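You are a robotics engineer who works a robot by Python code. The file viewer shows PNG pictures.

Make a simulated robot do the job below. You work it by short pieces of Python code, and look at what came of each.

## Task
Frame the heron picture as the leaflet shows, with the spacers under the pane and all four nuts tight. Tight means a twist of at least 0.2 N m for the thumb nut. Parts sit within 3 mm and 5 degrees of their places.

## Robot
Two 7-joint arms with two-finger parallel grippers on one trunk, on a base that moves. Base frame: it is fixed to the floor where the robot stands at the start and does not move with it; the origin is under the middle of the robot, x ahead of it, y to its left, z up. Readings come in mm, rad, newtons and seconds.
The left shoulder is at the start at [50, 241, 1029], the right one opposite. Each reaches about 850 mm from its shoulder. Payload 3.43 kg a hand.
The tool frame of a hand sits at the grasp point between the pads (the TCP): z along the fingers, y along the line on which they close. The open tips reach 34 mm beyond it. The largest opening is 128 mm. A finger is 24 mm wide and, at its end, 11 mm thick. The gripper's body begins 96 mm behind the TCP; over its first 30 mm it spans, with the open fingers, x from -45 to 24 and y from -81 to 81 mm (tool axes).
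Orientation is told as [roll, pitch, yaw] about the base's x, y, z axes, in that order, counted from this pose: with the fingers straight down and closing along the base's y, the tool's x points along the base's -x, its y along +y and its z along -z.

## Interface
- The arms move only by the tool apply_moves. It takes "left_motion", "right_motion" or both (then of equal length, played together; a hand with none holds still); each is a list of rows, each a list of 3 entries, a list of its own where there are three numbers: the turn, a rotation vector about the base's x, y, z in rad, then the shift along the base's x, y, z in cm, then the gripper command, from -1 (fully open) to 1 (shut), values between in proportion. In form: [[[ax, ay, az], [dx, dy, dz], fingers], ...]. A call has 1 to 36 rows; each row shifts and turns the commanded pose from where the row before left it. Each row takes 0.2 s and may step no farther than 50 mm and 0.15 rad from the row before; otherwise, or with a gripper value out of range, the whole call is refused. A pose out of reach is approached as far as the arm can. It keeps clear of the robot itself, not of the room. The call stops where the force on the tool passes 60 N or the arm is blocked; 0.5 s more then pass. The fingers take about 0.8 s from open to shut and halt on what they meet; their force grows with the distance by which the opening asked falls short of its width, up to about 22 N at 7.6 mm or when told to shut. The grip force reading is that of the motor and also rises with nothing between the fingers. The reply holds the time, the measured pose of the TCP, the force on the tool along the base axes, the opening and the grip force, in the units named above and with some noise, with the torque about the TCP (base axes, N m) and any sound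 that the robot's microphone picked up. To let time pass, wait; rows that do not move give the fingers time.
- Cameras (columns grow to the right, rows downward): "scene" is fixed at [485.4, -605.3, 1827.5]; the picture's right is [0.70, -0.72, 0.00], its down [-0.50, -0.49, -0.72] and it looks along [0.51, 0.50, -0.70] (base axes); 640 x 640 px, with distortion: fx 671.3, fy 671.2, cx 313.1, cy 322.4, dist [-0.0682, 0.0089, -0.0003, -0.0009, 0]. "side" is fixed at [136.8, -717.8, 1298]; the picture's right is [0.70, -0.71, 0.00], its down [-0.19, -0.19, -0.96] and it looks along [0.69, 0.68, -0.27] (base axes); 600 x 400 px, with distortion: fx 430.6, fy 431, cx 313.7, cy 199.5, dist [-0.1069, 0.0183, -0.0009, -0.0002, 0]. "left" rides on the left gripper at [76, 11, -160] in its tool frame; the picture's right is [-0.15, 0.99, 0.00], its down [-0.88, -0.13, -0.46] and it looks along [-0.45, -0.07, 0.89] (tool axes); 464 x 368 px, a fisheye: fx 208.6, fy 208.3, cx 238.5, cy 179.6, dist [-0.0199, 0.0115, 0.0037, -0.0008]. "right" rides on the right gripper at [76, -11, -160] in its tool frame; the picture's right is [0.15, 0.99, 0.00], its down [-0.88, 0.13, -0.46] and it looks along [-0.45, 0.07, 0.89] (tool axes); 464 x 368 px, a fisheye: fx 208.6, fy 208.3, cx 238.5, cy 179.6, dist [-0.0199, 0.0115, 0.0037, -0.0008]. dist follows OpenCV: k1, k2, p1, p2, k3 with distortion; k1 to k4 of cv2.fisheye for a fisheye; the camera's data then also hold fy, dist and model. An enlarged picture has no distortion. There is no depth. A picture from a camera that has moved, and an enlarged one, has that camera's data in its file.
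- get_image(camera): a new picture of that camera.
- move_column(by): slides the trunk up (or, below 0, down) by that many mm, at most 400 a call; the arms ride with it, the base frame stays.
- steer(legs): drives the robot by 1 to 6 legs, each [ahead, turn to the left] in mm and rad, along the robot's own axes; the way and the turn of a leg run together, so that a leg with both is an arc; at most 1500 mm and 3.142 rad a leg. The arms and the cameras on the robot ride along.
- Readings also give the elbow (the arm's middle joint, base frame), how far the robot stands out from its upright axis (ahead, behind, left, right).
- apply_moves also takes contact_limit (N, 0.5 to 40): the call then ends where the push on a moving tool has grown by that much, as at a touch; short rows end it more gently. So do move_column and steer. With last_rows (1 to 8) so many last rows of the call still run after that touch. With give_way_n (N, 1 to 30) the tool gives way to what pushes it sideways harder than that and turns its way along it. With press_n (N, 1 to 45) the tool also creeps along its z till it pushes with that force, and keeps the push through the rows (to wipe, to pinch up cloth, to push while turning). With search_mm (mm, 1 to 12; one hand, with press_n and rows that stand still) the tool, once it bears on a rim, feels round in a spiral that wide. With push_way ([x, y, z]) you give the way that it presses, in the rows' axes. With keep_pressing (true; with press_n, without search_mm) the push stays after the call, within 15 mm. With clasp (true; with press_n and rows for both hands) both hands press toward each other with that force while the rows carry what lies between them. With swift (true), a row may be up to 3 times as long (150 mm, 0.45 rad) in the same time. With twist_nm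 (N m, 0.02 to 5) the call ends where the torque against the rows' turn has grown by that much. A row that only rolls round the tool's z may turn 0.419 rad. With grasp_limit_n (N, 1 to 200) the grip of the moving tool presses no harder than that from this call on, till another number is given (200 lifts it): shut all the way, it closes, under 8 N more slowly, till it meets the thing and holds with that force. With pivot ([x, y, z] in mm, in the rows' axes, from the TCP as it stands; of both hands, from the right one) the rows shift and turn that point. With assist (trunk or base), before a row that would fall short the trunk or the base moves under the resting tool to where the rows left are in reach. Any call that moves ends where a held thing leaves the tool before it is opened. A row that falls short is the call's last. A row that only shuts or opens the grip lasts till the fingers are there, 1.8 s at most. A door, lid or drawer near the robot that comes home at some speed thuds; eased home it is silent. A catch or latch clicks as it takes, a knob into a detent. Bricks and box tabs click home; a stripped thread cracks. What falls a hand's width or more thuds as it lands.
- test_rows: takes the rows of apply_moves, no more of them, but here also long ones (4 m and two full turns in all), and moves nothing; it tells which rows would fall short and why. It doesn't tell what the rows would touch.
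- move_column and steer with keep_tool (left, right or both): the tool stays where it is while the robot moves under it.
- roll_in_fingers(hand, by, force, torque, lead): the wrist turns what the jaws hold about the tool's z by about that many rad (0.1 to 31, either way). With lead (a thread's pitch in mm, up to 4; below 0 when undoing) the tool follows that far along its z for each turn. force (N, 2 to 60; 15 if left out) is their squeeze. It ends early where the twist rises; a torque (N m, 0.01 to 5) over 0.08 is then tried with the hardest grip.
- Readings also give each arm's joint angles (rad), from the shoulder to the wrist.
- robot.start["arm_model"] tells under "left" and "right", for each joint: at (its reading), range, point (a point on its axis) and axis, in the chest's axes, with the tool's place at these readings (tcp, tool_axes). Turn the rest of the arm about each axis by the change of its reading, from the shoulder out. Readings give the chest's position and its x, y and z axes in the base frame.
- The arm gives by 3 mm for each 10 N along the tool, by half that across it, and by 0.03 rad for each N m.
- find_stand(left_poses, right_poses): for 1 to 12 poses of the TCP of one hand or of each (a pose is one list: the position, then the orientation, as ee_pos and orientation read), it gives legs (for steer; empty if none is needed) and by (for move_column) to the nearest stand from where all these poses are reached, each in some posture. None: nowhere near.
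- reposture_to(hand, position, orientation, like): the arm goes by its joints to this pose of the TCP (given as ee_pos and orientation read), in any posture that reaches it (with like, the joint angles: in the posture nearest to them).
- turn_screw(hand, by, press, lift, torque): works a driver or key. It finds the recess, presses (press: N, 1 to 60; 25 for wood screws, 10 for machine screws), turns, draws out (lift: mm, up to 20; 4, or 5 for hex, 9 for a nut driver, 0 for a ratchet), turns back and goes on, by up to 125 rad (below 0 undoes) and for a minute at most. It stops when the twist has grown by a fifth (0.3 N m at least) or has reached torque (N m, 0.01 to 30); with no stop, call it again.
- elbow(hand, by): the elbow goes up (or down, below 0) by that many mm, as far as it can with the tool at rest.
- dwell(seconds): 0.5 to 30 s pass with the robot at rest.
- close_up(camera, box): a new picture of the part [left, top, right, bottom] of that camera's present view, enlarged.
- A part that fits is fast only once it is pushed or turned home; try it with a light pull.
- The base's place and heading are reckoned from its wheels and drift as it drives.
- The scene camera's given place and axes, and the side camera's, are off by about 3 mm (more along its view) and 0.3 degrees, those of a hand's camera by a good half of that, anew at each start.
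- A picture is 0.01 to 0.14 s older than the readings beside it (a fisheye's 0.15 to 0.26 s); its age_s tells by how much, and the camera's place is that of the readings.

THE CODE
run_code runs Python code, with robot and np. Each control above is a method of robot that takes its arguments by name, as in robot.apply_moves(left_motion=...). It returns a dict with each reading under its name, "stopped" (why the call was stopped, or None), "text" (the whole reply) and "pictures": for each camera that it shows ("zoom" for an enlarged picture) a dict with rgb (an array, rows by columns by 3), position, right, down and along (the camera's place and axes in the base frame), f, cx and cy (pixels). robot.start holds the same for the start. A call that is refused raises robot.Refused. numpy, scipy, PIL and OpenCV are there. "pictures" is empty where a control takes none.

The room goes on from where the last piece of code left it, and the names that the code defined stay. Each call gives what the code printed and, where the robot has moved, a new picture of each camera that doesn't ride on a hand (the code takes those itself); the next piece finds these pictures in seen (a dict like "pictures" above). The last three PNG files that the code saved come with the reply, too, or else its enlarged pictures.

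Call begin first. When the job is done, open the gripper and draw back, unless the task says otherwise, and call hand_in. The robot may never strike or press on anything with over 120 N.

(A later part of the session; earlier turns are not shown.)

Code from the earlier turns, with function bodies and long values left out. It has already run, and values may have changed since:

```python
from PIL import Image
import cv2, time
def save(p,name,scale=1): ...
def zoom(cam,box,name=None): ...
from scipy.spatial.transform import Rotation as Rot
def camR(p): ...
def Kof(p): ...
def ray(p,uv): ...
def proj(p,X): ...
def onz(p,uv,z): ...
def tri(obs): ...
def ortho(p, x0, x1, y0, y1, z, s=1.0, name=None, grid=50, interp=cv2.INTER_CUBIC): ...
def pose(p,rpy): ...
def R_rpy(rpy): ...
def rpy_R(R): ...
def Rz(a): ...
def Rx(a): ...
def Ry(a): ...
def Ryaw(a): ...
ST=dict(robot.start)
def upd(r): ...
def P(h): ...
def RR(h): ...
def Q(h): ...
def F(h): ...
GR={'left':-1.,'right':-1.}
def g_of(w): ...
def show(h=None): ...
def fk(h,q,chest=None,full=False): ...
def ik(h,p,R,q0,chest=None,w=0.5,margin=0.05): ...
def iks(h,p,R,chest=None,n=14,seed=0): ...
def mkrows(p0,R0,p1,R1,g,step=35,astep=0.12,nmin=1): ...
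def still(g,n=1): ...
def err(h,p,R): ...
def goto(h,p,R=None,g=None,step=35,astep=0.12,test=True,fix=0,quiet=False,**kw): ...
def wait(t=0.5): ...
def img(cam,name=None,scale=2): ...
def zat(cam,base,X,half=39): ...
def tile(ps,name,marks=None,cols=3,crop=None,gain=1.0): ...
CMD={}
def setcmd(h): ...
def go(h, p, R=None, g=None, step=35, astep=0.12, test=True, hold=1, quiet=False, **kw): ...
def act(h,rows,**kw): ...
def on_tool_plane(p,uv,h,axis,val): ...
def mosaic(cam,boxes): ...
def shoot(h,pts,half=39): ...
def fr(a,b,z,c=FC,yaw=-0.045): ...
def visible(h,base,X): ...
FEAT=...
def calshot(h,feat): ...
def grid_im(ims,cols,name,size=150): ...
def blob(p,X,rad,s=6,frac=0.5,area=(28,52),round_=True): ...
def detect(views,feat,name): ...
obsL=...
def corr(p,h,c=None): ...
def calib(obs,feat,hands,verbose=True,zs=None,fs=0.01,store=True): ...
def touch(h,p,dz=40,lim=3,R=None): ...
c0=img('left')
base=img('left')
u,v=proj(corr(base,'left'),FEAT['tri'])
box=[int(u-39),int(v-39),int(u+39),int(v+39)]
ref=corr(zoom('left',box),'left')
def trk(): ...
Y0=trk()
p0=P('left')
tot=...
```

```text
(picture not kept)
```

```python
def go(h,p,R=None,g=None,step=35,astep=0.12,test=True,hold=1,quiet=False,alpha=0.3,**kw):
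    p0,R0=CMD[h]
    if R is None: R=R0
    if g is None: g=GR[h]
    p=np.array(p,float)
    rows=mkrows(p0,R0,p,R,g,step,astep)
    if test and len(rows)>3:
        t=robot.test_rows(**{h+'_motion':rows[:36]})
        if 'every row is in reach' not in t['text']:
            print('TEST:',t['text']); raise RuntimeError('would fall short')
    rows+=still(g,hold)
    for i in range(0,len(rows),36):
        r=act(h,rows[i:i+36],**kw)
        if r['stopped']: break
    e,a=err(h,p,R)
    if r['stopped'] or np.linalg.norm(e)>5: setcmd(h)
    else: CMD[h]=(p-alpha*e,Rot.from_rotvec(-alpha*a).as_matrix()@R)
    if not quiet: print(h,'at',P(h),'err',e,np.round(a*1000,1),'mrad F',F(h),'open',ST[h+'_opening'])
    return r
def act(h,rows,**kw):
    r=upd(robot.apply_moves(**{h+'_motion':rows},**kw)); GR[h]=rows[-1][2]
    if r['stopped']: print('STOPPED:',r['stopped'][:110])
    for l in r['text'].split('\n'):
        if not l.startswith(('time','left_','right_','trunk travel','robot x','stands out','chest','right joints','left joints','stopped in row')): print('  >',l)
    return r
def capture(h,x0,x1,y0,y1,z,T=78,pause=True):
    if pause: wait(0.5)
    base=img(h); b=corr(base,h)
    X,Y=np.meshgrid(np.linspace(x0,x1,25),np.linspace(y0,y1,25))
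    uv=proj(b,np.c_[X.ravel(),Y.ravel(),np.full(X.size,z)])
    uv=uv[(np.hypot(uv[:,0]-238,uv[:,1]-180)<228)&(uv[:,1]<245)&(uv[:,1]>0)&(uv[:,0]>0)&(uv[:,0]<464)]
    S=int(T*0.8); u0,v0=uv.min(0); cells=sorted({(int((u-u0)//S),int((v-v0)//S)) for u,v in uv}); tiles=[]
    for i,j in cells:
        u=min(max(u0+(i+.5)*S,T/2),464-T/2);v=min(max(v0+(j+.5)*S,T/2),368-T/2)
        try: tiles.append(corr(zoom(h,[int(u-T/2),int(v-T/2),int(u-T/2)+T,int(v-T/2)+T]),h))
        except robot.Refused as e: pass
    return dict(h=h,base=b,tiles=tiles,p=P(h),R=RR(h))
def sample(view,pts):
    # pts (H,W,3) -> image
    H,W=pts.shape[:2];Xs=pts.reshape(-1,3)
    uv=proj(view['base'],Xs).reshape(H,W,2).astype(np.float32)
    out=cv2.remap(view['base']['rgb'],uv[...,0],uv[...,1],cv2.INTER_CUBIC); best=np.full((H,W),1.0)
    for t in view['tiles']:
        uv=proj(t,Xs).reshape(H,W,2).astype(np.float32);hh,ww=t['rgb'].shape[:2]
        d=np.maximum(np.abs(uv[...,0]-ww/2)/(ww/2-2),np.abs(uv[...,1]-hh/2)/(hh/2-2)); m=d<best
        if m.any():
            im=cv2.remap(t['rgb'],uv[...,0],uv[...,1],cv2.INTER_CUBIC); out[m]=im[m];best[m]=d[m]
    return out
def omap(view,x0,x1,y0,y1,z,s=3,name=None,grid=20,gain=1.0,polys=(),marks=()):
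    H=int((x1-x0)*s);W=int((y1-y0)*s)
    X,Y=np.meshgrid(x1-np.arange(H)/s,y1-np.arange(W)/s,indexing='ij')
    im=sample(view,np.dstack([X,Y,np.full_like(X,z)]))
    im=np.clip(im.astype(float)*gain,0,255).astype(np.uint8)
    def px(Q_):
        Q_=np.array(Q_,float)
        if len(Q_)==3:
            o=view['base']['position'];Q_=o+(Q_-o)*(z-o[2])/(Q_[2]-o[2])
        return (int(round((y1-Q_[1])*s*16)),int(round((x1-Q_[0])*s*16)))
    if grid:
        for x in np.arange(np.ceil(x0/grid)*grid,x1,grid):
            r=int(round((x1-x)*s)); cv2.line(im,(0,r),(8,r),(0,255,0),1); cv2.putText(im,str(int(x)),(10,r+4),0,0.35,(0,255,0),1)
        for y in np.arange(np.ceil(y0/grid)*grid,y1,grid):
            c=int(round((y1-y)*s)); cv2.line(im,(c,0),(c,8),(0,255,0),1); cv2.putText(im,str(int(y)),(c-10,19),0,0.35,(0,255,0),1)
    for pl in polys: cv2.polylines(im,[np.array([px(q) for q in pl])],True,(0,255,255),1,cv2.LINE_AA,4)
    for q in marks: cv2.drawMarker(im,tuple(int(round(a/16)) for a in px(q)),(255,0,255),cv2.MARKER_CROSS,9,1)
    if name: Image.fromarray(im).save(name)
    view['last']=(x1,y1,s,z)
    return im
def oxy(view,c,r,z=None):
    x1,y1,s,z0=view['last']; X=np.array([x1-r/s,y1-c/s,z0])
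    if z is None: return X
    o=view['base']['position']; return o+(X-o)*(z-o[2])/(z0-o[2])
def tri2(obs):
    A=np.zeros((3,3));b=np.zeros(3);L=[]
    for view,X in obs:
        o=view['base']['position'];v=X-o;v=v/np.linalg.norm(v);M=np.eye(3)-np.outer(v,v);A+=M;b+=M@o;L.append((o,v))
    X=np.linalg.solve(A,b);return X,[round(float(np.linalg.norm(np.cross(X-o,v))),2) for o,v in L]
calib(obsL,FEAT,['left'],False,zs={'tri':859.5},fs=0.002)
setcmd('left');setcmd('right')
go('left',[1040,40,1020],Ryaw(3.14),g=-1)
t0=time.time();Va=capture('left',940,1230,-80,160,878);print(len(Va['tiles']),time.time()-t0)
go('left',[1100,40,1020],Ryaw(1.6));go('left',[1150,40,1020],Ryaw(0.0))
Vb=capture('left',940,1230,-80,160,878)
omap(Va,935,1235,-85,165,878,3.5,'a.png');omap(Vb,935,1235,-85,165,878,3.5,'b.png');
```

```text
left [ 1.38 -1.77 -1.27] [ 0.18  0.15  7.65 -2.62]
tri [1146.05   40.19  859.43]
plA [1230.3   318.29  860.14]
plB [988.87 339.3  854.25]
sbA [1172.09 -178.03  856.59]
lbR [ 968.98 -181.14  848.96]
nutB [1054.66 -127.5   855.98]
rms 0.4658815177065749
left at [1039.1   38.8 1019.1] err [0.9 1.2 0.9] [ 3.   3.  -0.2] mrad F [ 0.7  0.  -0.6] open 127.3
12 15.813828706741333
left at [1098.3   38.9 1021.6] err [ 1.7  1.1 -1.6] [ 1.2 -6.  -3. ] mrad F [ 0.2  0.  -0.4] open 127.3
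left at [1149.7   38.5 1020.4] err [ 0.3  1.5 -0.4] [ 0. -1. -3.] mrad F [-0.1  0.3  0.4] open 127.3
at 117 s; pictures: scene, side, a.png, b.png
```

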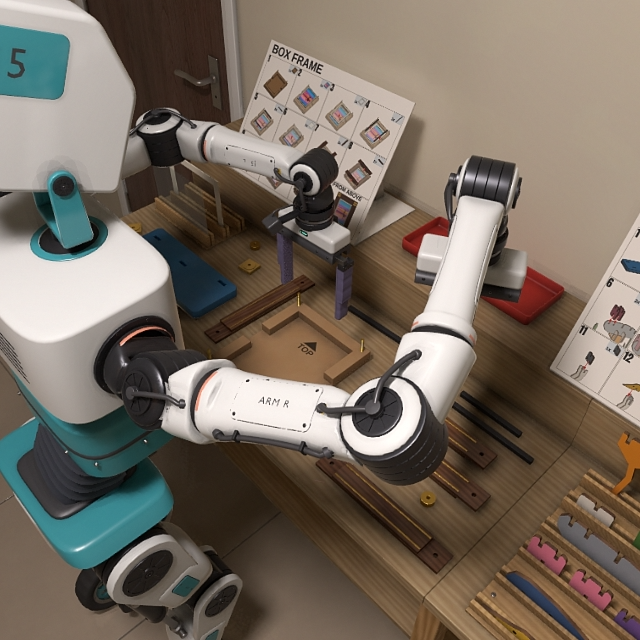

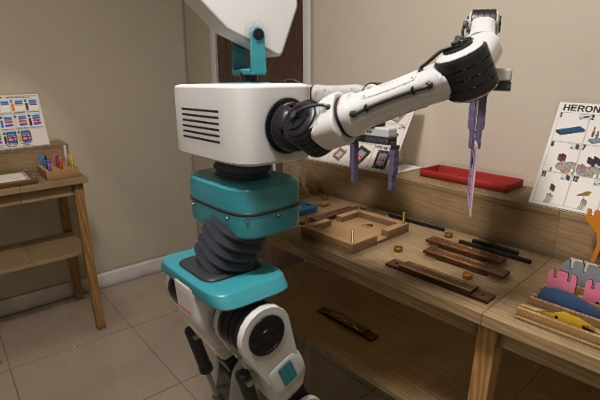

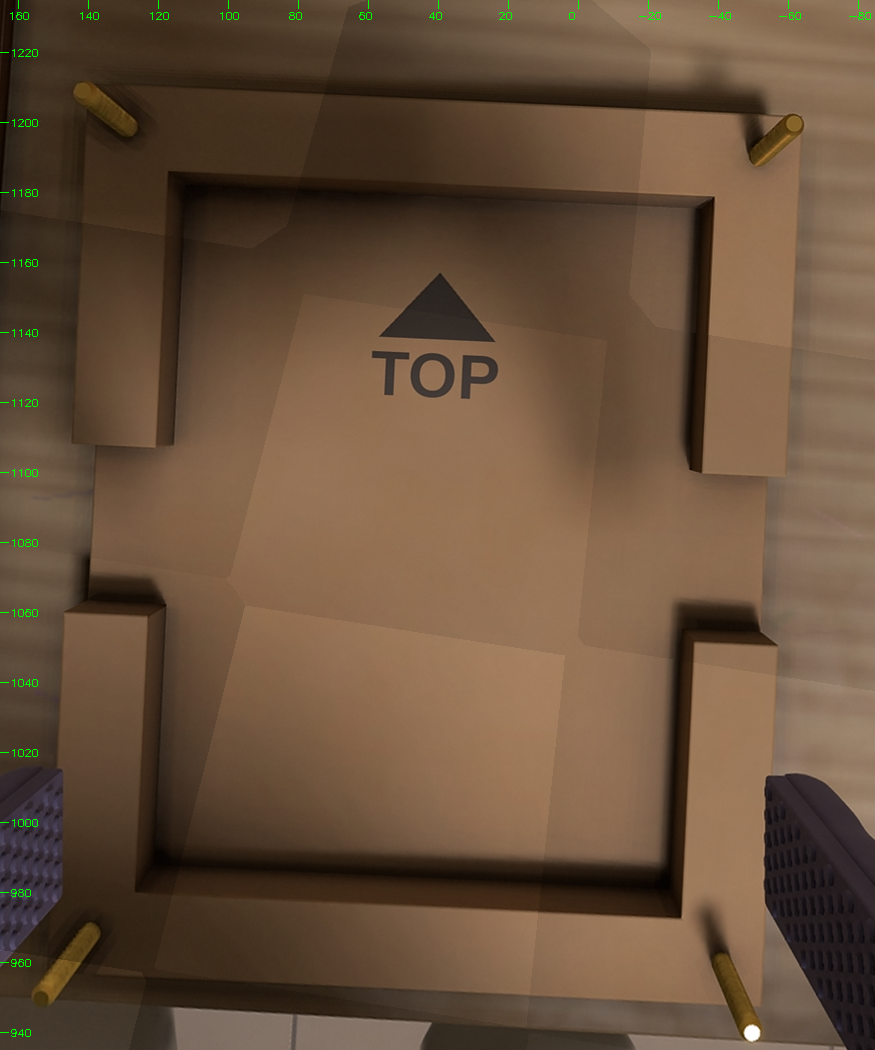

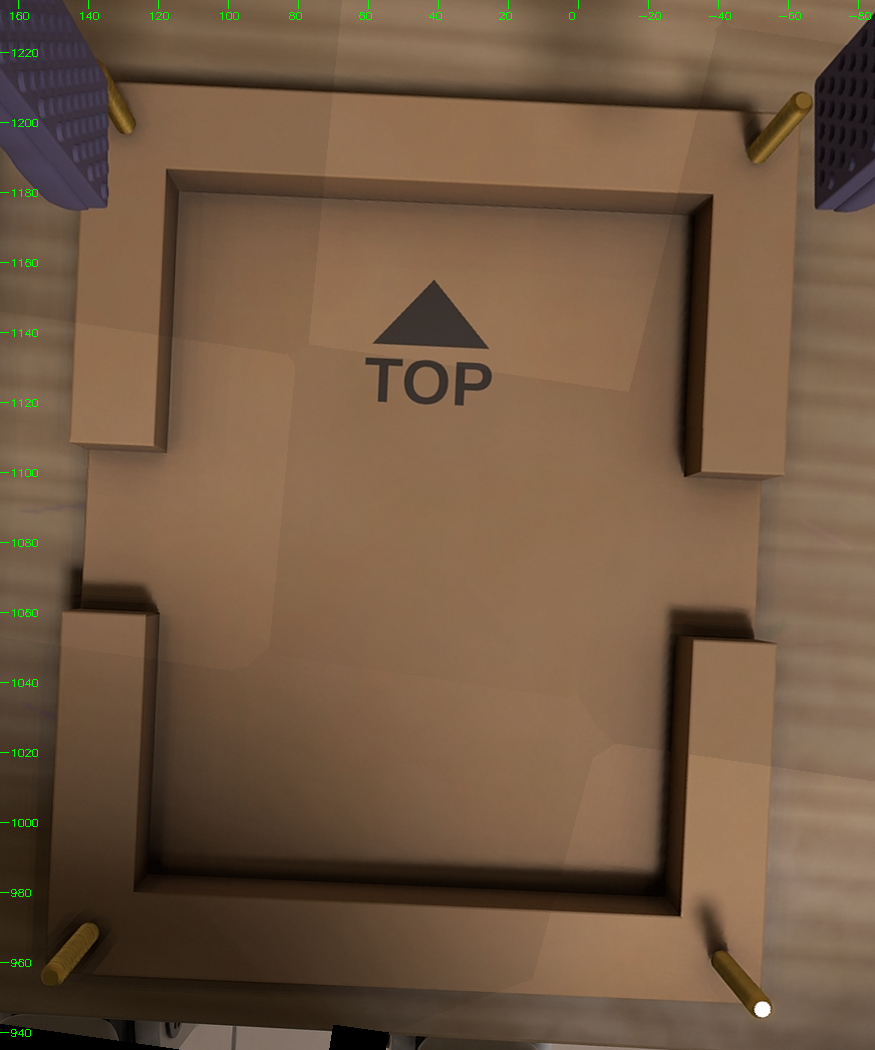

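```python
def fit2d(model,meas):
    model=np.array(model,float)[:,:2];meas=np.array(meas,float)[:,:2];a=model-model.mean(0);b=meas-meas.mean(0)
    th=np.arctan2((a[:,0]*b[:,1]-a[:,1]*b[:,0]).sum(),(a*b).sum());Rm=Rz(th)[:2,:2]
    c=meas.mean(0)-Rm@model.mean(0);sc=((a@Rm.T)*b).sum()/(a*a).sum()
    return c,th,sc,meas-(model@Rm.T+c)
mod=[(103,78),(103,-78),(-103,-78),(-103,78)]
for V,px in ((Va,[(168,171),(714,198),(681,917),(135,891)]),(Vb,[(166,169),(713,195),(680,915),(134,890)])):
    print(fit2d(mod,[oxy(V,*q) for q in px]),V['base']['position'])
for z in (858,860,862): print(z,oxy(Vb,179,191,z),oxy(Vb,166,169),oxy(Vb,693,214,z),oxy(Vb,713,195))
for z in (908,910,912,914): print(z,fit2d([(115,90),(115,-90),(-115,-90),(-115,90)],[oxy(Va,*q,z) for q in [(83,91),(794,123),(752,1032),(41,998)]])[:3])
print(tri2([(Va,oxy(Va,794,123)),(Vb,oxy(Vb,803,101))]),tri2([(Va,oxy(Va,752,1032)),(Vb,oxy(Vb,762,1009))]))
FC=np.array([1080.1,43.9]);FY=-0.0465
def fr(a,b,z): return np.r_[FC+Rz(FY)[:2,:2]@[a,b],z]
# turn the picture toward its laying pose, in the air
TH=np.radians(22)
def Rlay(h,th=TH):
    return Rz(FY)@Rx(np.pi/2-th)@Ryaw(np.pi) if h=='right' else Rz(FY)@Rx(-(np.pi/2-th))@Ryaw(np.pi)
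print(Rlay('right')); 
go('left',[1120,260,1120],Ryaw(0.0))
for o in iks('right',fr(0,-100,930),Rlay('right')): print(o)
```

```text
(array([1079.5 ,   43.71]), np.float64(-0.04680524185088806), np.float64(0.999772719823124), array([[ 0.11,  0.19],
       [-0.31,  0.02],
       [ 0.04, -0.19],
       [ 0.17, -0.02]])) [1116.83   28.13 1177.83]
(array([1080.07,   44.07]), np.float64(-0.045642436035851164), np.float64(1.000935435525867), array([[ 0.19,  0.28],
       [-0.12, -0.17],
       [-0.05, -0.14],
       [-0.02,  0.02]])) [1071.86   51.76 1179.73]
858 [1187.63  117.97  858.  ] [1186.71  117.57  878.  ] [1180.62  -38.62  858.  ] [1179.29  -38.71  878.  ]
860 [1186.91  117.56  860.  ] [1186.71  117.57  878.  ] [1179.94  -38.06  860.  ] [1179.29  -38.71  878.  ]
862 [1186.19  117.15  862.  ] [1186.71  117.57  878.  ] [1179.27  -37.49  862.  ] [1179.29  -38.71  878.  ]
908 (array([1078.93,   43.95]), np.float64(-0.04628246441170549), np.float64(1.016393852904063))
910 (array([1079.21,   43.84]), np.float64(-0.046282464411705374), np.float64(1.0088604005749648))
912 (array([1079.49,   43.72]), np.float64(-0.04628246441170541), np.float64(1.001326948245866))
914 (array([1079.77,   43.6 ]), np.float64(-0.04628246441170546), np.float64(0.9937934959167672))
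(array([1189.96,  -50.77,  914.13]), [0.27, 0.27]) (array([961.78, -40.21, 914.55]), [0.16, 0.16])
[[ 1.   -0.02  0.04]
 [-0.05 -0.37  0.93]
 [-0.   -0.93 -0.37]]
left at [1119.6  260.2 1120.9] err [ 0.4 -0.2 -0.9] [1. 3. 4.] mrad F [-1.   0.  -0.5] open 127.3
(0.6856730432818596, array([ 0.43,  1.17, -0.78,  1.83, -0.77,  1.  ,  0.01]), array([ 798.51, -396.67, 1084.04]))
(0.6856591517595716, array([ 0.96,  1.27, -1.44,  1.83, -0.49,  0.88, -0.2 ]), array([ 823.05, -407.14, 1137.33]))
(0.6856260517436066, array([ 0.37,  1.15, -0.7 ,  1.83, -0.81,  1.03,  0.04]), array([ 794.99, -393.46, 1074.87]))
(0.6240881895521515, array([ 1.38,  1.25, -1.94,  1.83, -0.29,  0.83, -0.36]), array([ 841.62, -406.46, 1169.98]))
(0.5780635995302286, array([ 0.08,  0.73, -0.09,  1.83, -1.25,  1.43,  0.29]), array([ 772.28, -320.01,  968.87]))
(0.4614152509217315, array([ 0.08,  0.61,  0.01,  1.83, -1.34,  1.55,  0.33]), array([ 773.75, -292.96,  947.44]))
(0.050000000000000266, array([ 0.95,  1.27, -1.42,  1.83,  2.64, -0.88,  2.95]), array([ 822.26, -407.08, 1136.02]))
(0.050000000000000266, array([ 0.95,  1.27, -1.42,  1.83,  2.64, -0.88,  2.95]), array([ 822.25, -407.08, 1135.98]))
(0.050000000000000266, array([-1.08,  2.52,  0.  ,  1.83, -2.3 , -1.05,  1.89]), array([ 964.8 , -304.66, 1300.32]))
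(0.050000000000000266, array([ 1.73, -0.24,  2.4 ,  1.83, -1.49, -1.96,  1.6 ]), array([1046.41,  -65.9 , 1234.24]))
(0.050000000000000266, array([ 1.73, -0.24,  2.4 ,  1.83, -1.49, -1.96,  1.6 ]), array([1046.41,  -65.9 , 1234.24]))
at 119 s; pictures: scene, side
```

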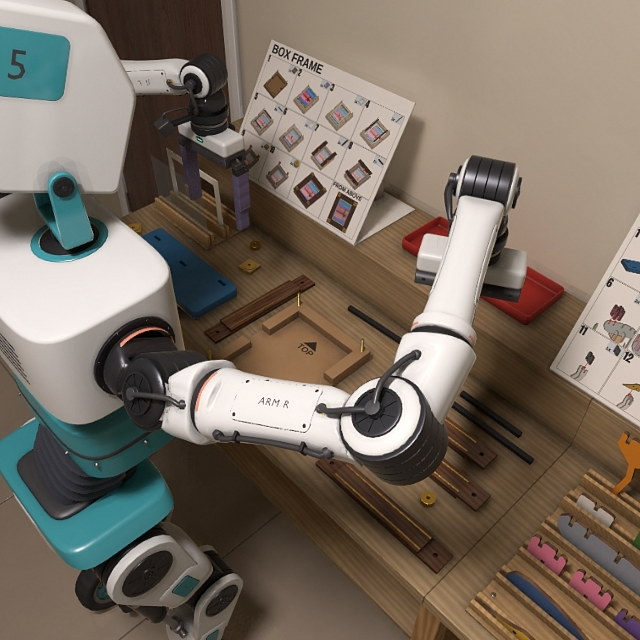

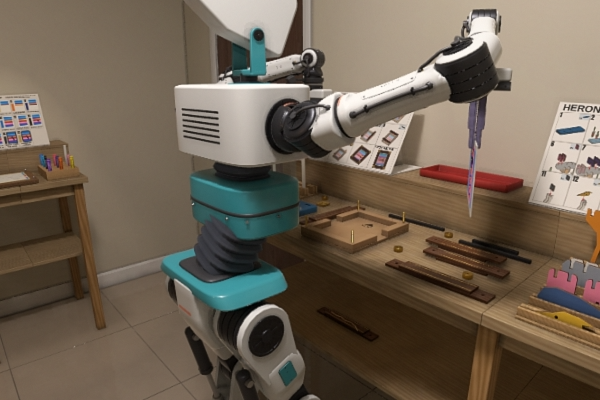

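```python
FC=np.array([1079.8,43.9]);FY=-0.0462
go('right',fr(0,-200,1100),Rlay('right',np.radians(50)),step=25,astep=0.1)
go('right',fr(0,-84,960),Rlay('right'),step=20,astep=0.08); show('right')
go('left',[1130,130,1060],Ryaw(0.0))
Vc=capture('left',960,1200,-80,140,910)
omap(Vc,935,1235,-125,165,900,3,'a.png');
```

```text
right at [1071.4 -154.  1098.2] err [-0.84 -1.89  1.8 ] [-1.8  2.1 -3.6] mrad F [ 0.3 -0.4 -0.9] open 2.2
right at [1075.1  -40.5  959.1] err [0.82 0.49 0.9 ] [ 1.7 -3.1  1.4] mrad F [-0.7 -0.3 -0.7] open 2.2
right p [1075.1  -40.5  959.1] rpy [-1.185, -0.003, 3.094] F [-0.7 -0.3 -0.7] T [-0.01, 0.02, -0.01] open 2.2 gf 22.1 q [ 1.66  1.23 -2.18  1.91 -0.21  0.77 -0.33] elb [847.7, -403.0, 1197.0]
left at [1128.6  131.4 1060. ] err [ 1.4 -1.4  0. ] [-1.  1.  3.] mrad F [-0.6 -0.4 -0.2] open 127.3
at 126 s; pictures: scene, side, a.png
```

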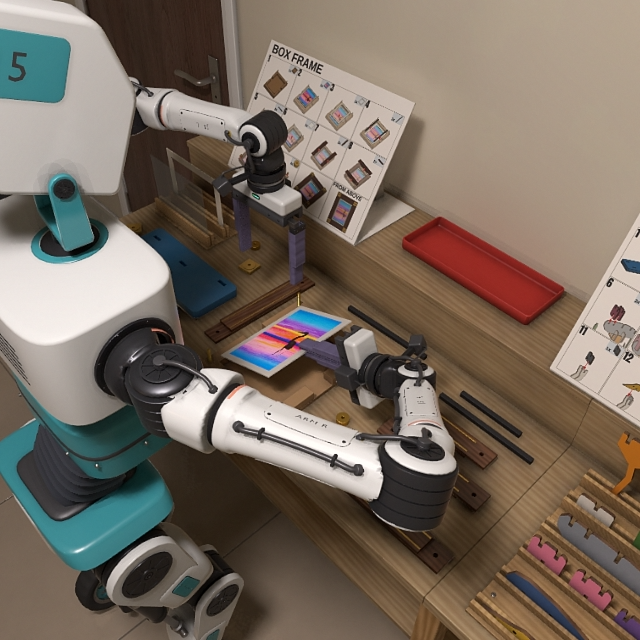

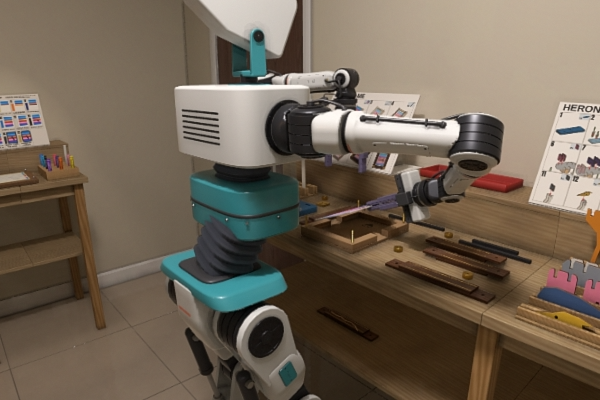

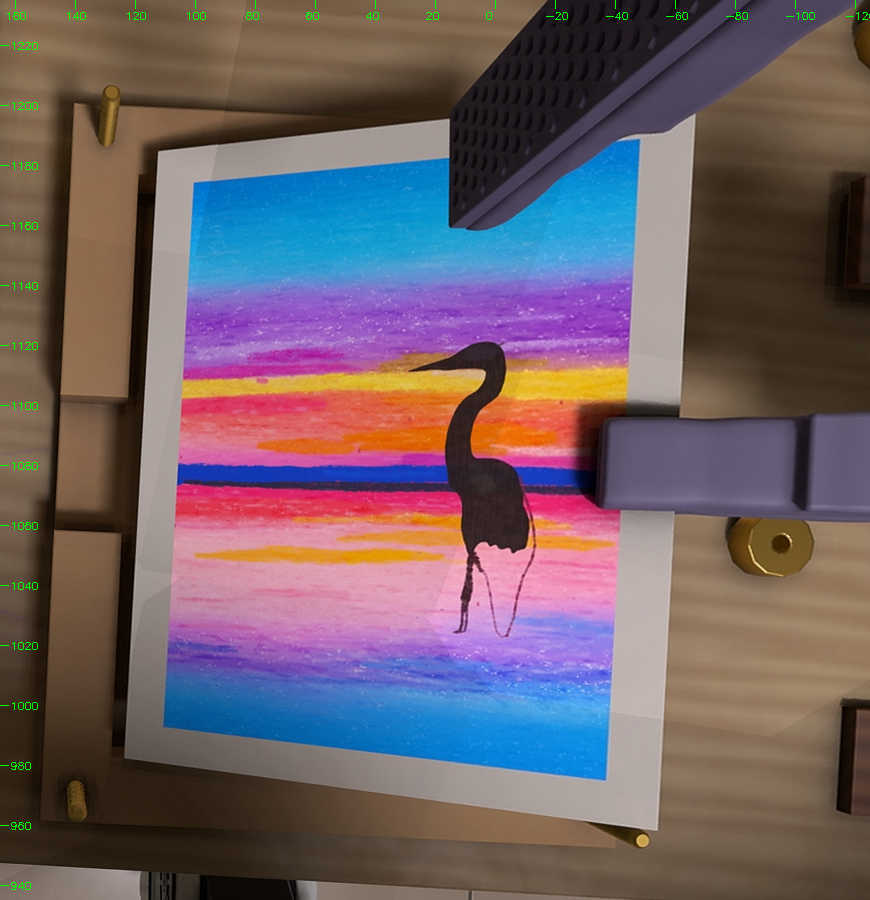

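```python
def tofr(X): 
    X=np.array(X,float); return np.r_[Rz(-FY)[:2,:2]@(X[:2]-FC),X[2]]
def on_plane(view,c,r,p0,n):
    o=view['base']['position'];v=oxy(view,c,r)-o; return o+v*((p0-o)@n)/(v@n)
pr,Rr=CMD['right']
for off in (-1.5,0.5):
  print(off)
  for q in [(159,151),(695,114),(658,830),(124,758),(604,420),(600,508)]:
    X=on_plane(Vc,*q,pr+Rr[:,1]*off,Rr[:,1]); print(tofr(X),Rr.T@(X-pr))
print([tofr(oxy(Vc,*q,912.5)) for q in [(111,93),(76,788),(642,841)]])
```

```text
-1.5
[102.55  72.68 897.77] [102.78  -1.5  168.63]
[ 95.23 -69.6  955.35] [95.46 -1.5  15.14]
[-102.58  -68.64  955.18] [-102.34   -1.5    16.09]
[-101.66   74.95  897.07] [-101.43   -1.5   170.99]
[ 10.89 -52.3  948.44] [11.13 -1.5  33.77]
[-14.04 -52.3  948.47] [-13.81  -1.5   33.75]
0.5
[103.43  72.5  895.69] [103.67   0.5  169.25]
[ 96.06 -70.7  953.64] [96.3   0.5  14.77]
[-103.02  -69.73  953.46] [-102.78    0.5    15.72]
[-102.09   74.79  894.98] [-101.86    0.5   171.62]
[ 11.18 -53.28 946.68] [11.42  0.5  33.52]
[-13.91 -53.29 946.71] [-13.68   0.5   33.5 ]
[array([114.17,  90.16, 912.5 ]), array([-108.75,   91.08,  912.5 ]), array([-117.34,  -90.83,  912.5 ])]
at 126 s; pictures: none, as the robot has not moved
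```

```python
RL=Rot.from_rotvec(-Rlay('right')[:,1]*0.007).as_matrix()@Rlay('right')
go('right',fr(0.8,-86,944),RL,step=5,contact_limit=3)
go('left',[1150,130,1040],Ryaw(0.0))
def look_sheet(name='a.png',z=881):
    V=capture('left',970,1195,60,135,z)
    im=omap(V,960,1200,50,150,z,5,None,grid=10,polys=[[fr(103,78,878),fr(103,-78,878),fr(-103,-78,878),fr(-103,78,878)]],gain=1.3)
    Image.fromarray(im).save(name); return V
Vc=look_sheet()
```

```text
right at [1075.4  -40.6  943.5] err [ 1.23 -1.45  0.5 ] [ 2.7 -2.5 -0.1] mrad F [-0.4 -0.5 -1.7] open 2.2
left at [1149.7  131.  1041. ] err [ 0.3 -1.  -1. ] [-1.  3. -5.] mrad F [ 0.1  0.  -1. ] open 127.3
at 129 s; pictures: scene, side, a.png
```

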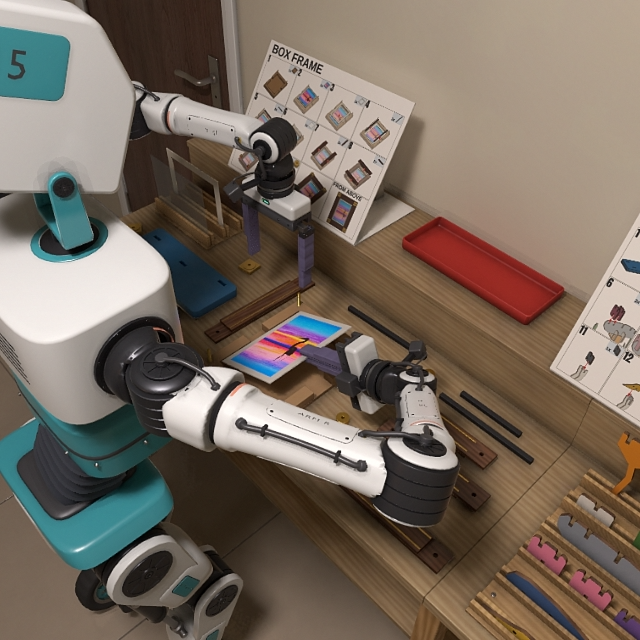

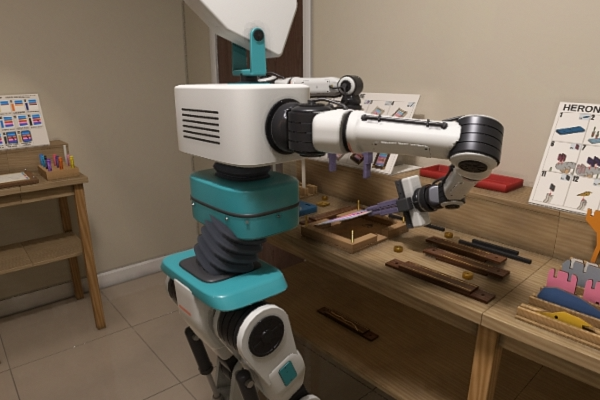

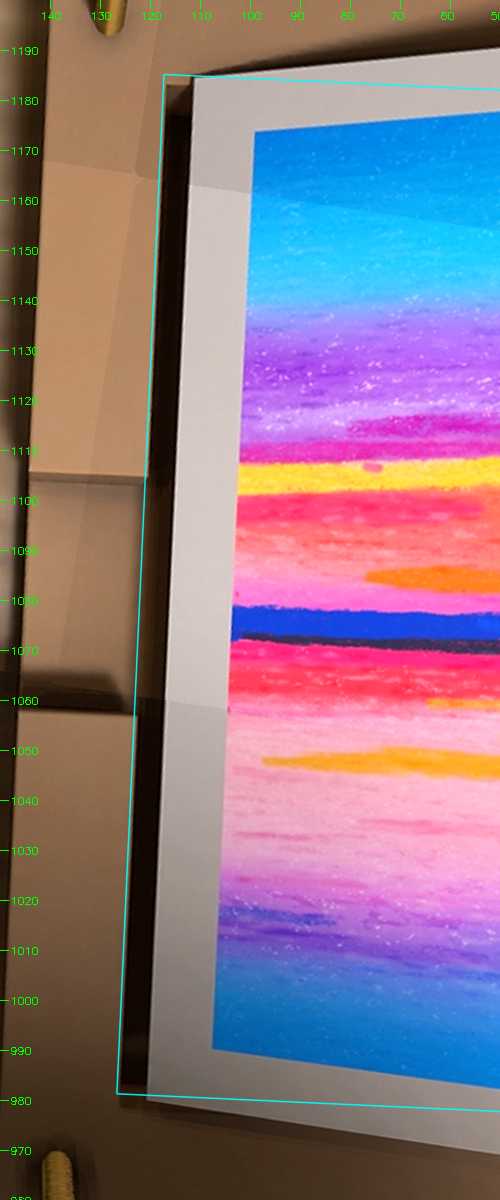

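```python
def rel(h,d,rv=None,**kw):
    p,R=CMD[h]
    if rv is not None: R=Rot.from_rotvec(rv).as_matrix()@R
    kw.setdefault('alpha',0.0)
    return go(h,p+np.array(d,float),R,**kw)
def fd(a,b,z): return np.r_[Rz(FY)[:2,:2]@[a,b],z]
rel('right',fd(-1.2,1,-1))
r=rel('right',fd(0,0,-8),step=1.5,contact_limit=2.5); show('right')
Vc=look_sheet(z=878)
```

```text
right at [1075.   -40.4  944. ] err [ 0.11 -0.16 -1.15] [ 4.8 -3.9 -0.1] mrad F [ 0.1 -0.3 -0.7] open 2.2
right at [1075.4  -41.2  934.9] err [-0.29  0.64 -0.05] [ 3.8 -3.8 -0.1] mrad F [-0.4 -0.9 -0.3] open 2.2
right p [1075.4  -41.2  934.9] rpy [-1.182, -0.007, 3.102] F [-0.4 -0.9 -0.3] T [-0.07, 0.0, 0.0] open 2.2 gf 22.3 q [ 1.56  1.2  -2.15  1.86 -0.2   0.78 -0.4 ] elb [857.7, -402.1, 1184.8]
at 131 s; pictures: scene, side, a.png
```

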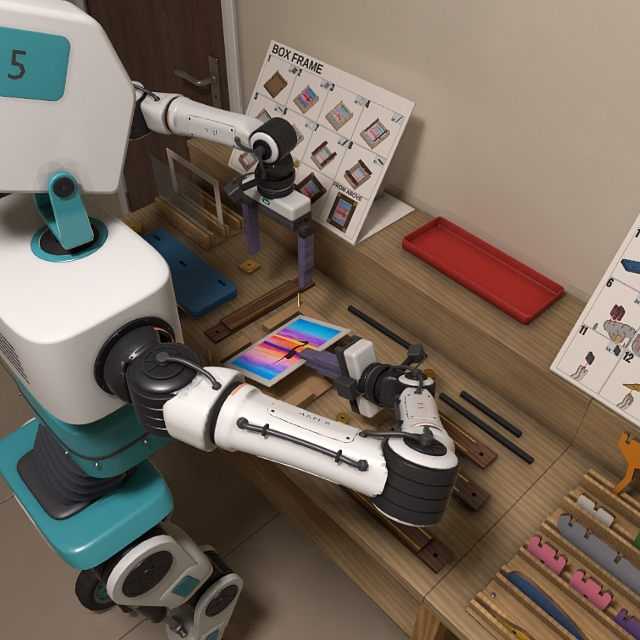

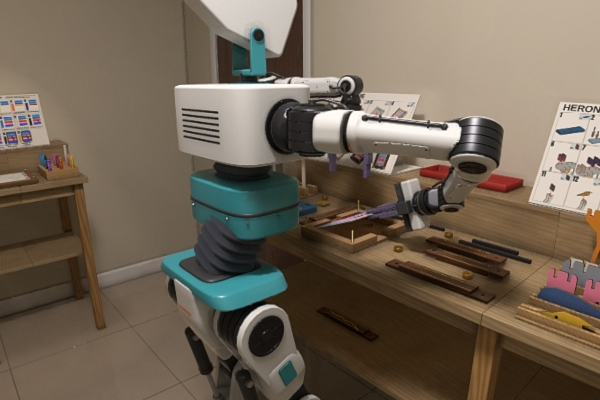

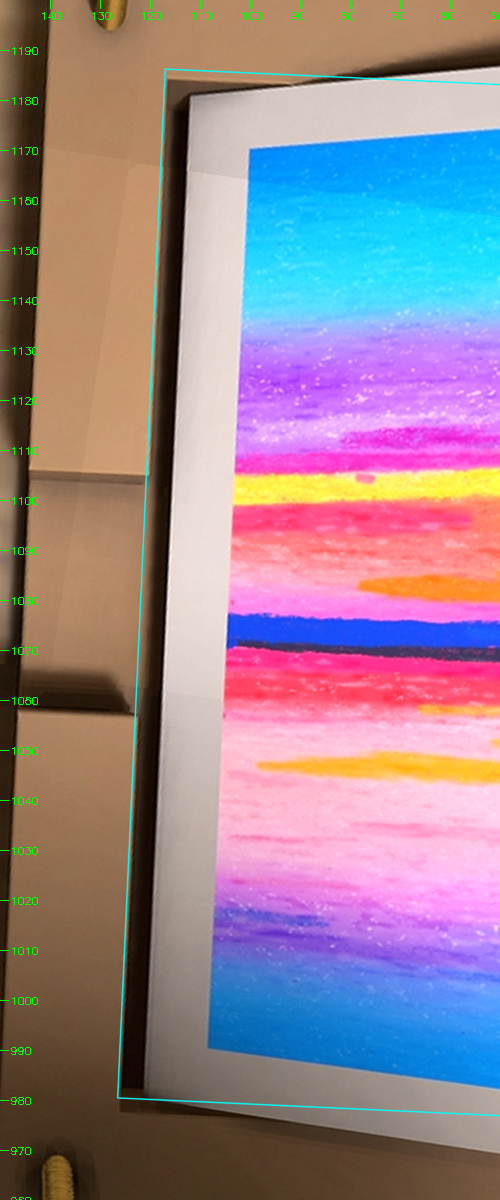

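```python
r=rel('right',fd(0,3,-9),step=1.5,contact_limit=2.5)
r=rel('right',fd(0,2,0),step=1,contact_limit=2.0); show('right')
Vc=look_sheet(z=863); zoom('side',[290,160,470,280],'b.png')
print(tofr(P('right')),tofr(CMD['right'][0]))
```

```text
right at [1074.8  -37.3  926.8] err [ 0.45 -0.26 -0.95] [ 2.   0.3 -0.1] mrad F [-0.4  1.3 -1.2] open 2.2
STOPPED: stopped in row 3 (right hand): the force on the tool changed by as much as was asked; the commanded pose now l
right at [1075.5  -35.6  925.5] err [-0.16  0.04  0.35] [ 1.   0.3 -0.1] mrad F [-0.2 -0.4  0.3] open 2.2
right p [1075.5  -35.6  925.5] rpy [-1.185, -0.003, 3.102] F [-0.2 -0.4  0.3] T [0.02, -0.02, 0.02] open 2.2 gf 21.7 q [ 1.52  1.18 -2.13  1.85 -0.18  0.76 -0.43] elb [863.5, -398.7, 1176.6]
[ -0.62 -79.61 925.5 ] [ -0.62 -79.61 925.5 ]
at 135 s; pictures: scene, side, a.png, b.png
```

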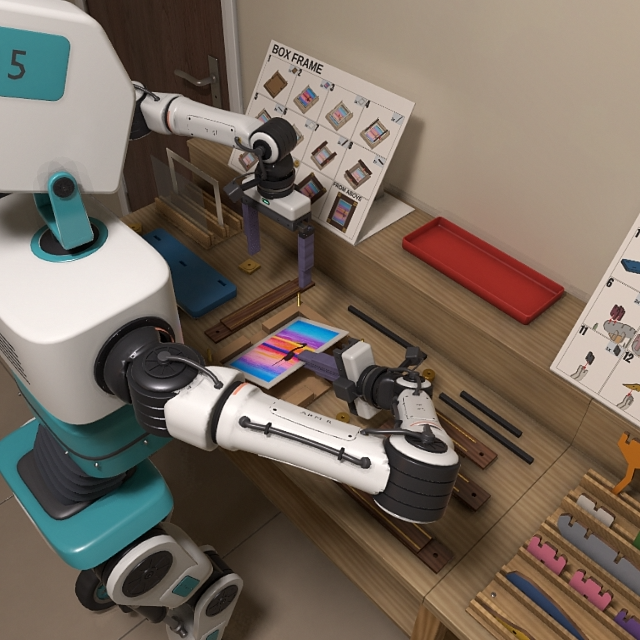

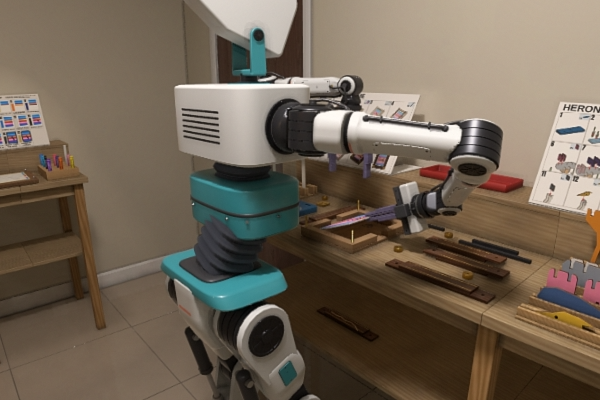

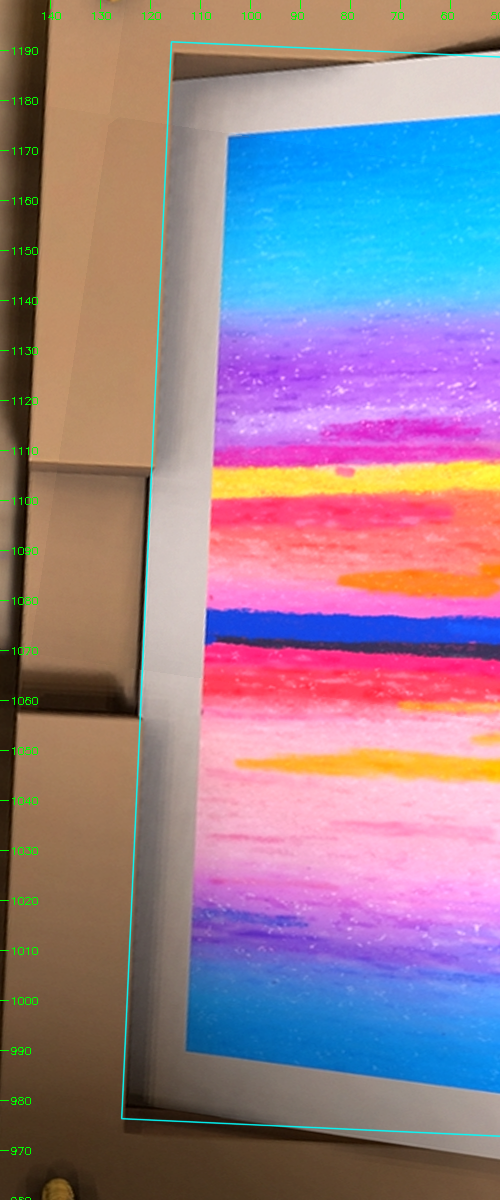

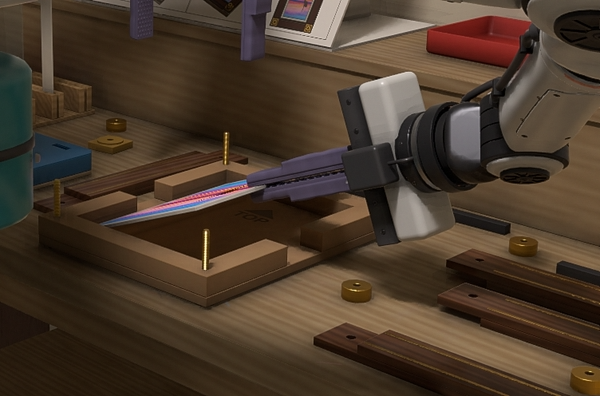

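```python
def path_rows(h,poses):
    rows=[];p0,R0=CMD[h]
    for p,R,g in poses:
        rows.append([Rot.from_matrix(R@R0.T).as_rotvec().tolist(),((p-p0)/10).tolist(),g]);p0,R0=p,R
    return rows,(p0,R0)
def lay_path(h,L,o0,o1,th0,th1,dz_end,w0=3.,w1=128.,n=25):
    # near bottom corner swings about the far bottom corner, down to dz_end above it
    sg=1 if h=='right' else -1
    p0,R0=CMD[h]; T0=tofr(p0)
    def tn(th): return np.array([sg*np.cos(th),-np.sin(th)]),np.array([-sg*np.sin(th),-np.cos(th)])
    t,nn=tn(th0); N0=T0[1:]+(34-o0)*t+w0/2*nn; E=N0+L*t; ph1=np.arcsin(dz_end/L); out=[]
    for s in np.linspace(0,1,n+1)[1:]:
        th=th0+(th1-th0)*s**1.5;ph=th0+(ph1-th0)*s;w=w0+(w1-w0)*s;o=o0+(o1-o0)*s
        t,nn=tn(th);N=E+L*np.array([-sg*np.cos(ph),np.sin(ph)]);T=N-(34-o)*t-w/2*nn
        R=Rot.from_rotvec(fd(1,0,0)*sg*(th0-th)).as_matrix()@R0
        out.append((fr(T0[0],*T),R,g_of(w)))
        body=T-96*t+81*nn;tip=T+34*t+(w/2+11)*nn;step=T-9*t+(w/2+17)*nn
        if round(s*n)%5==0: print('T',T,'N',N,'body',body,'tip',tip,'step',step)
    print('E',E); return out
ps=lay_path('right',154,17.5,18.5,TH,np.radians(12),17.0)
rows,end=path_rows('right',ps); print(robot.test_rows(right_motion=rows)['text'])
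```

```text
T [-77.98 928.97] N [-67.82 910.04] body [-196.71  887.97] tip [-55.26 893.4 ] step [-97.54 903.29]
T [-76.67 932.35] N [-70.32 902.  ] body [-194.18  887.98] tip [-57.11 885.66] step [-99.65 894.34]
T [-75.93 935.81] N [-72.38 893.84] body [-191.71  887.13] tip [-58.38 877.94] step [-101.22  885.04]
T [-75.97 939.38] N [-73.99 885.58] body [-189.52  885.68] tip [-59.12 870.26] step [-102.22  875.47]
T [-77.   943.06] N [-75.15 877.24] body [-187.75  883.79] tip [-59.34 862.63] step [-102.65  865.7 ]
E [ 77.91 860.24]
every row is in reach
at 135 s; pictures: scene, side
```

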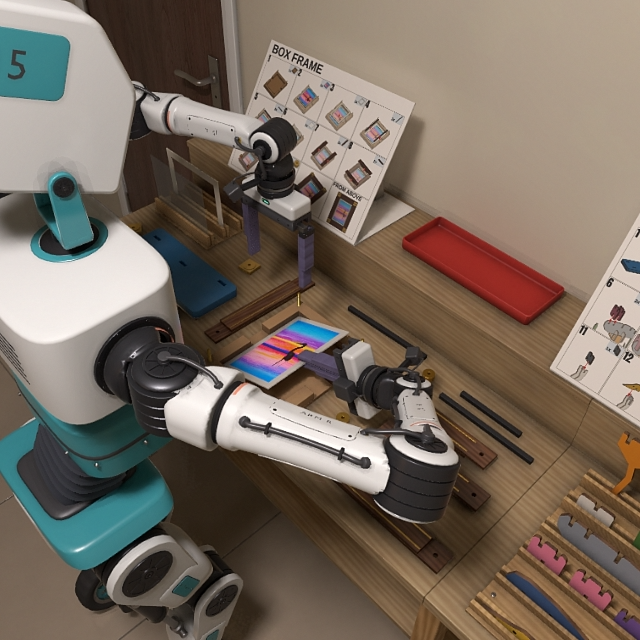

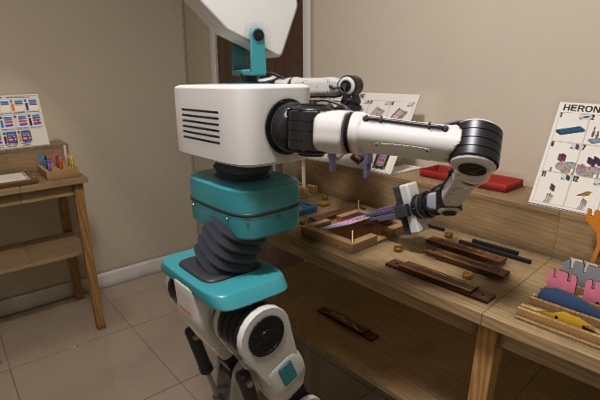

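```python
rows,end=path_rows('right',ps[:20]); r=act('right',rows+still(rows[-1][2],2)); CMD['right']=end; show('right'); print(err('right',*end))
zoom('side',[290,160,470,280],'b.png')
V=capture('left',960,1200,-70,0,880); omap(V,950,1220,-100,140,882,3.5,'a.png');
```

```text
right p [1076.2  -33.2  939.9] rpy [-1.308, -0.004, 3.103] F [0.2 0.4 0.2] T [-0.02, 0.04, 0.0] open 103.5 gf 0.2 q [ 1.43  1.18 -2.06  1.81 -0.06  0.84 -0.55] elb [861.3, -400.3, 1169.1]
(array([-0.53,  1.24, -0.52]), array([ 0., -0., -0.]))
at 140 s; pictures: scene, side, b.png, a.png
```

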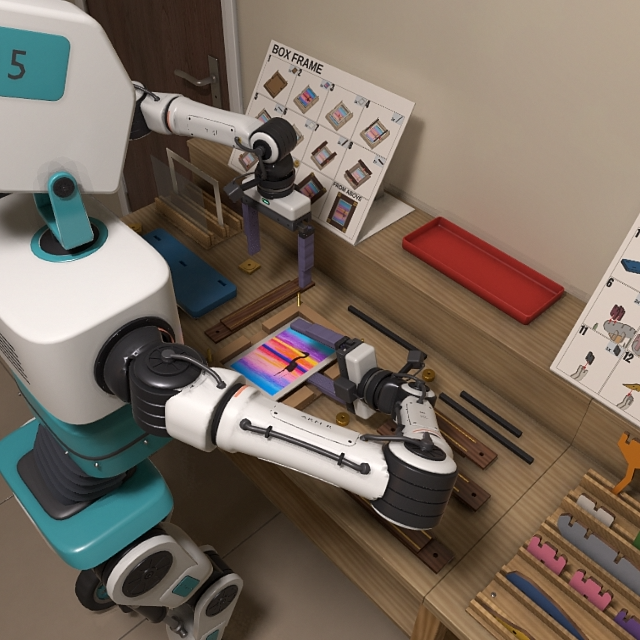

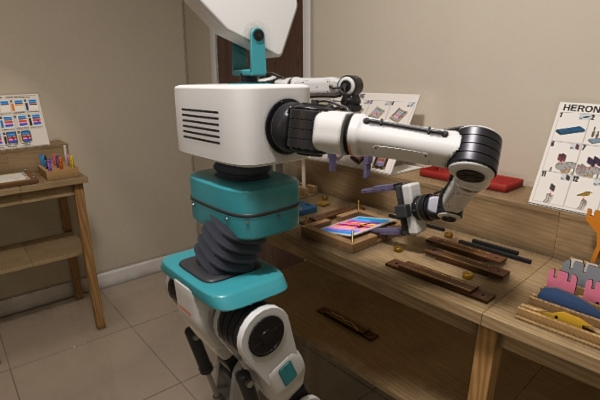

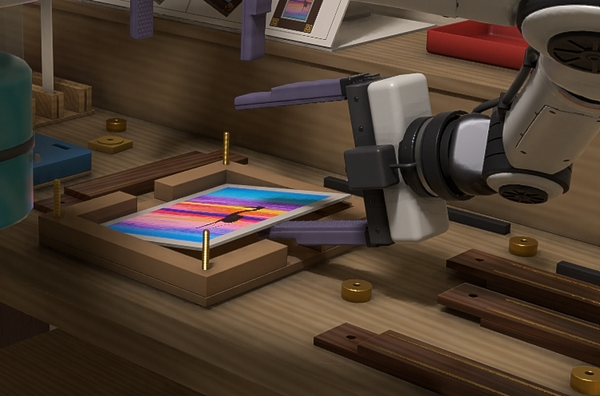

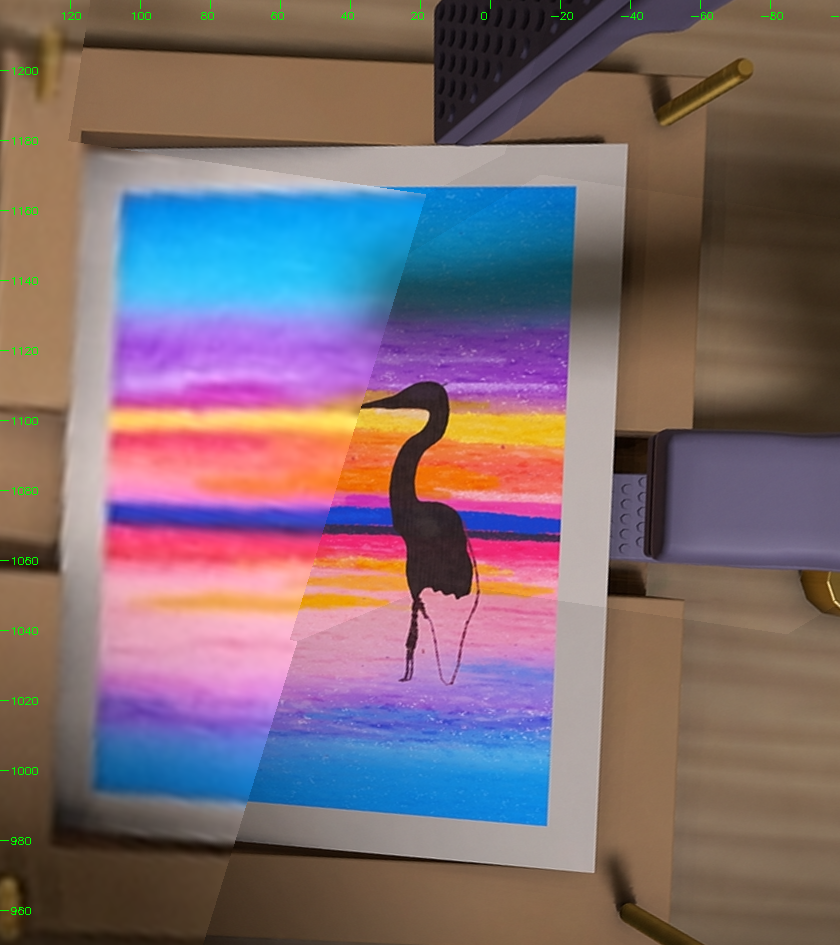

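```python
rows,end=path_rows('right',ps[20:]); r=act('right',rows+still(rows[-1][2],2)); CMD['right']=end; show('right'); print(err('right',*end))
rel('right',[0,0,-4],step=1,contact_limit=2.5); print(tofr(P('right')))
zoom('side',[290,180,410,260],'b.png')
V=capture('left',960,1200,-70,0,880); omap(V,950,1220,-100,140,878,3.5,'a.png');
```

```text
right p [1076.8  -32.6  944.4] rpy [-1.359, -0.004, 3.104] F [ 0.  -0.9 -0.2] T [-0.02, 0.0, -0.01] open 127.6 gf 0.5 q [ 1.39  1.18 -2.03  1.78 -0.01  0.88 -0.59] elb [861.9, -397.2, 1167.0]
(array([-1.18, -0.39, -1.34]), array([ 0., -0., -0.]))
STOPPED: stopped in row 5 (right hand): the force on the tool changed by as much as was asked; the commanded pose now l
right at [1077.5  -32.9  941.3] err [-1.88 -0.09 -2.24] [-0.5 -1.2 -0.6] mrad F [ 0.9 -1.   0.6] open 127.5
[  1.25 -76.82 941.3 ]
at 143 s; pictures: scene, side, b.png, a.png
```

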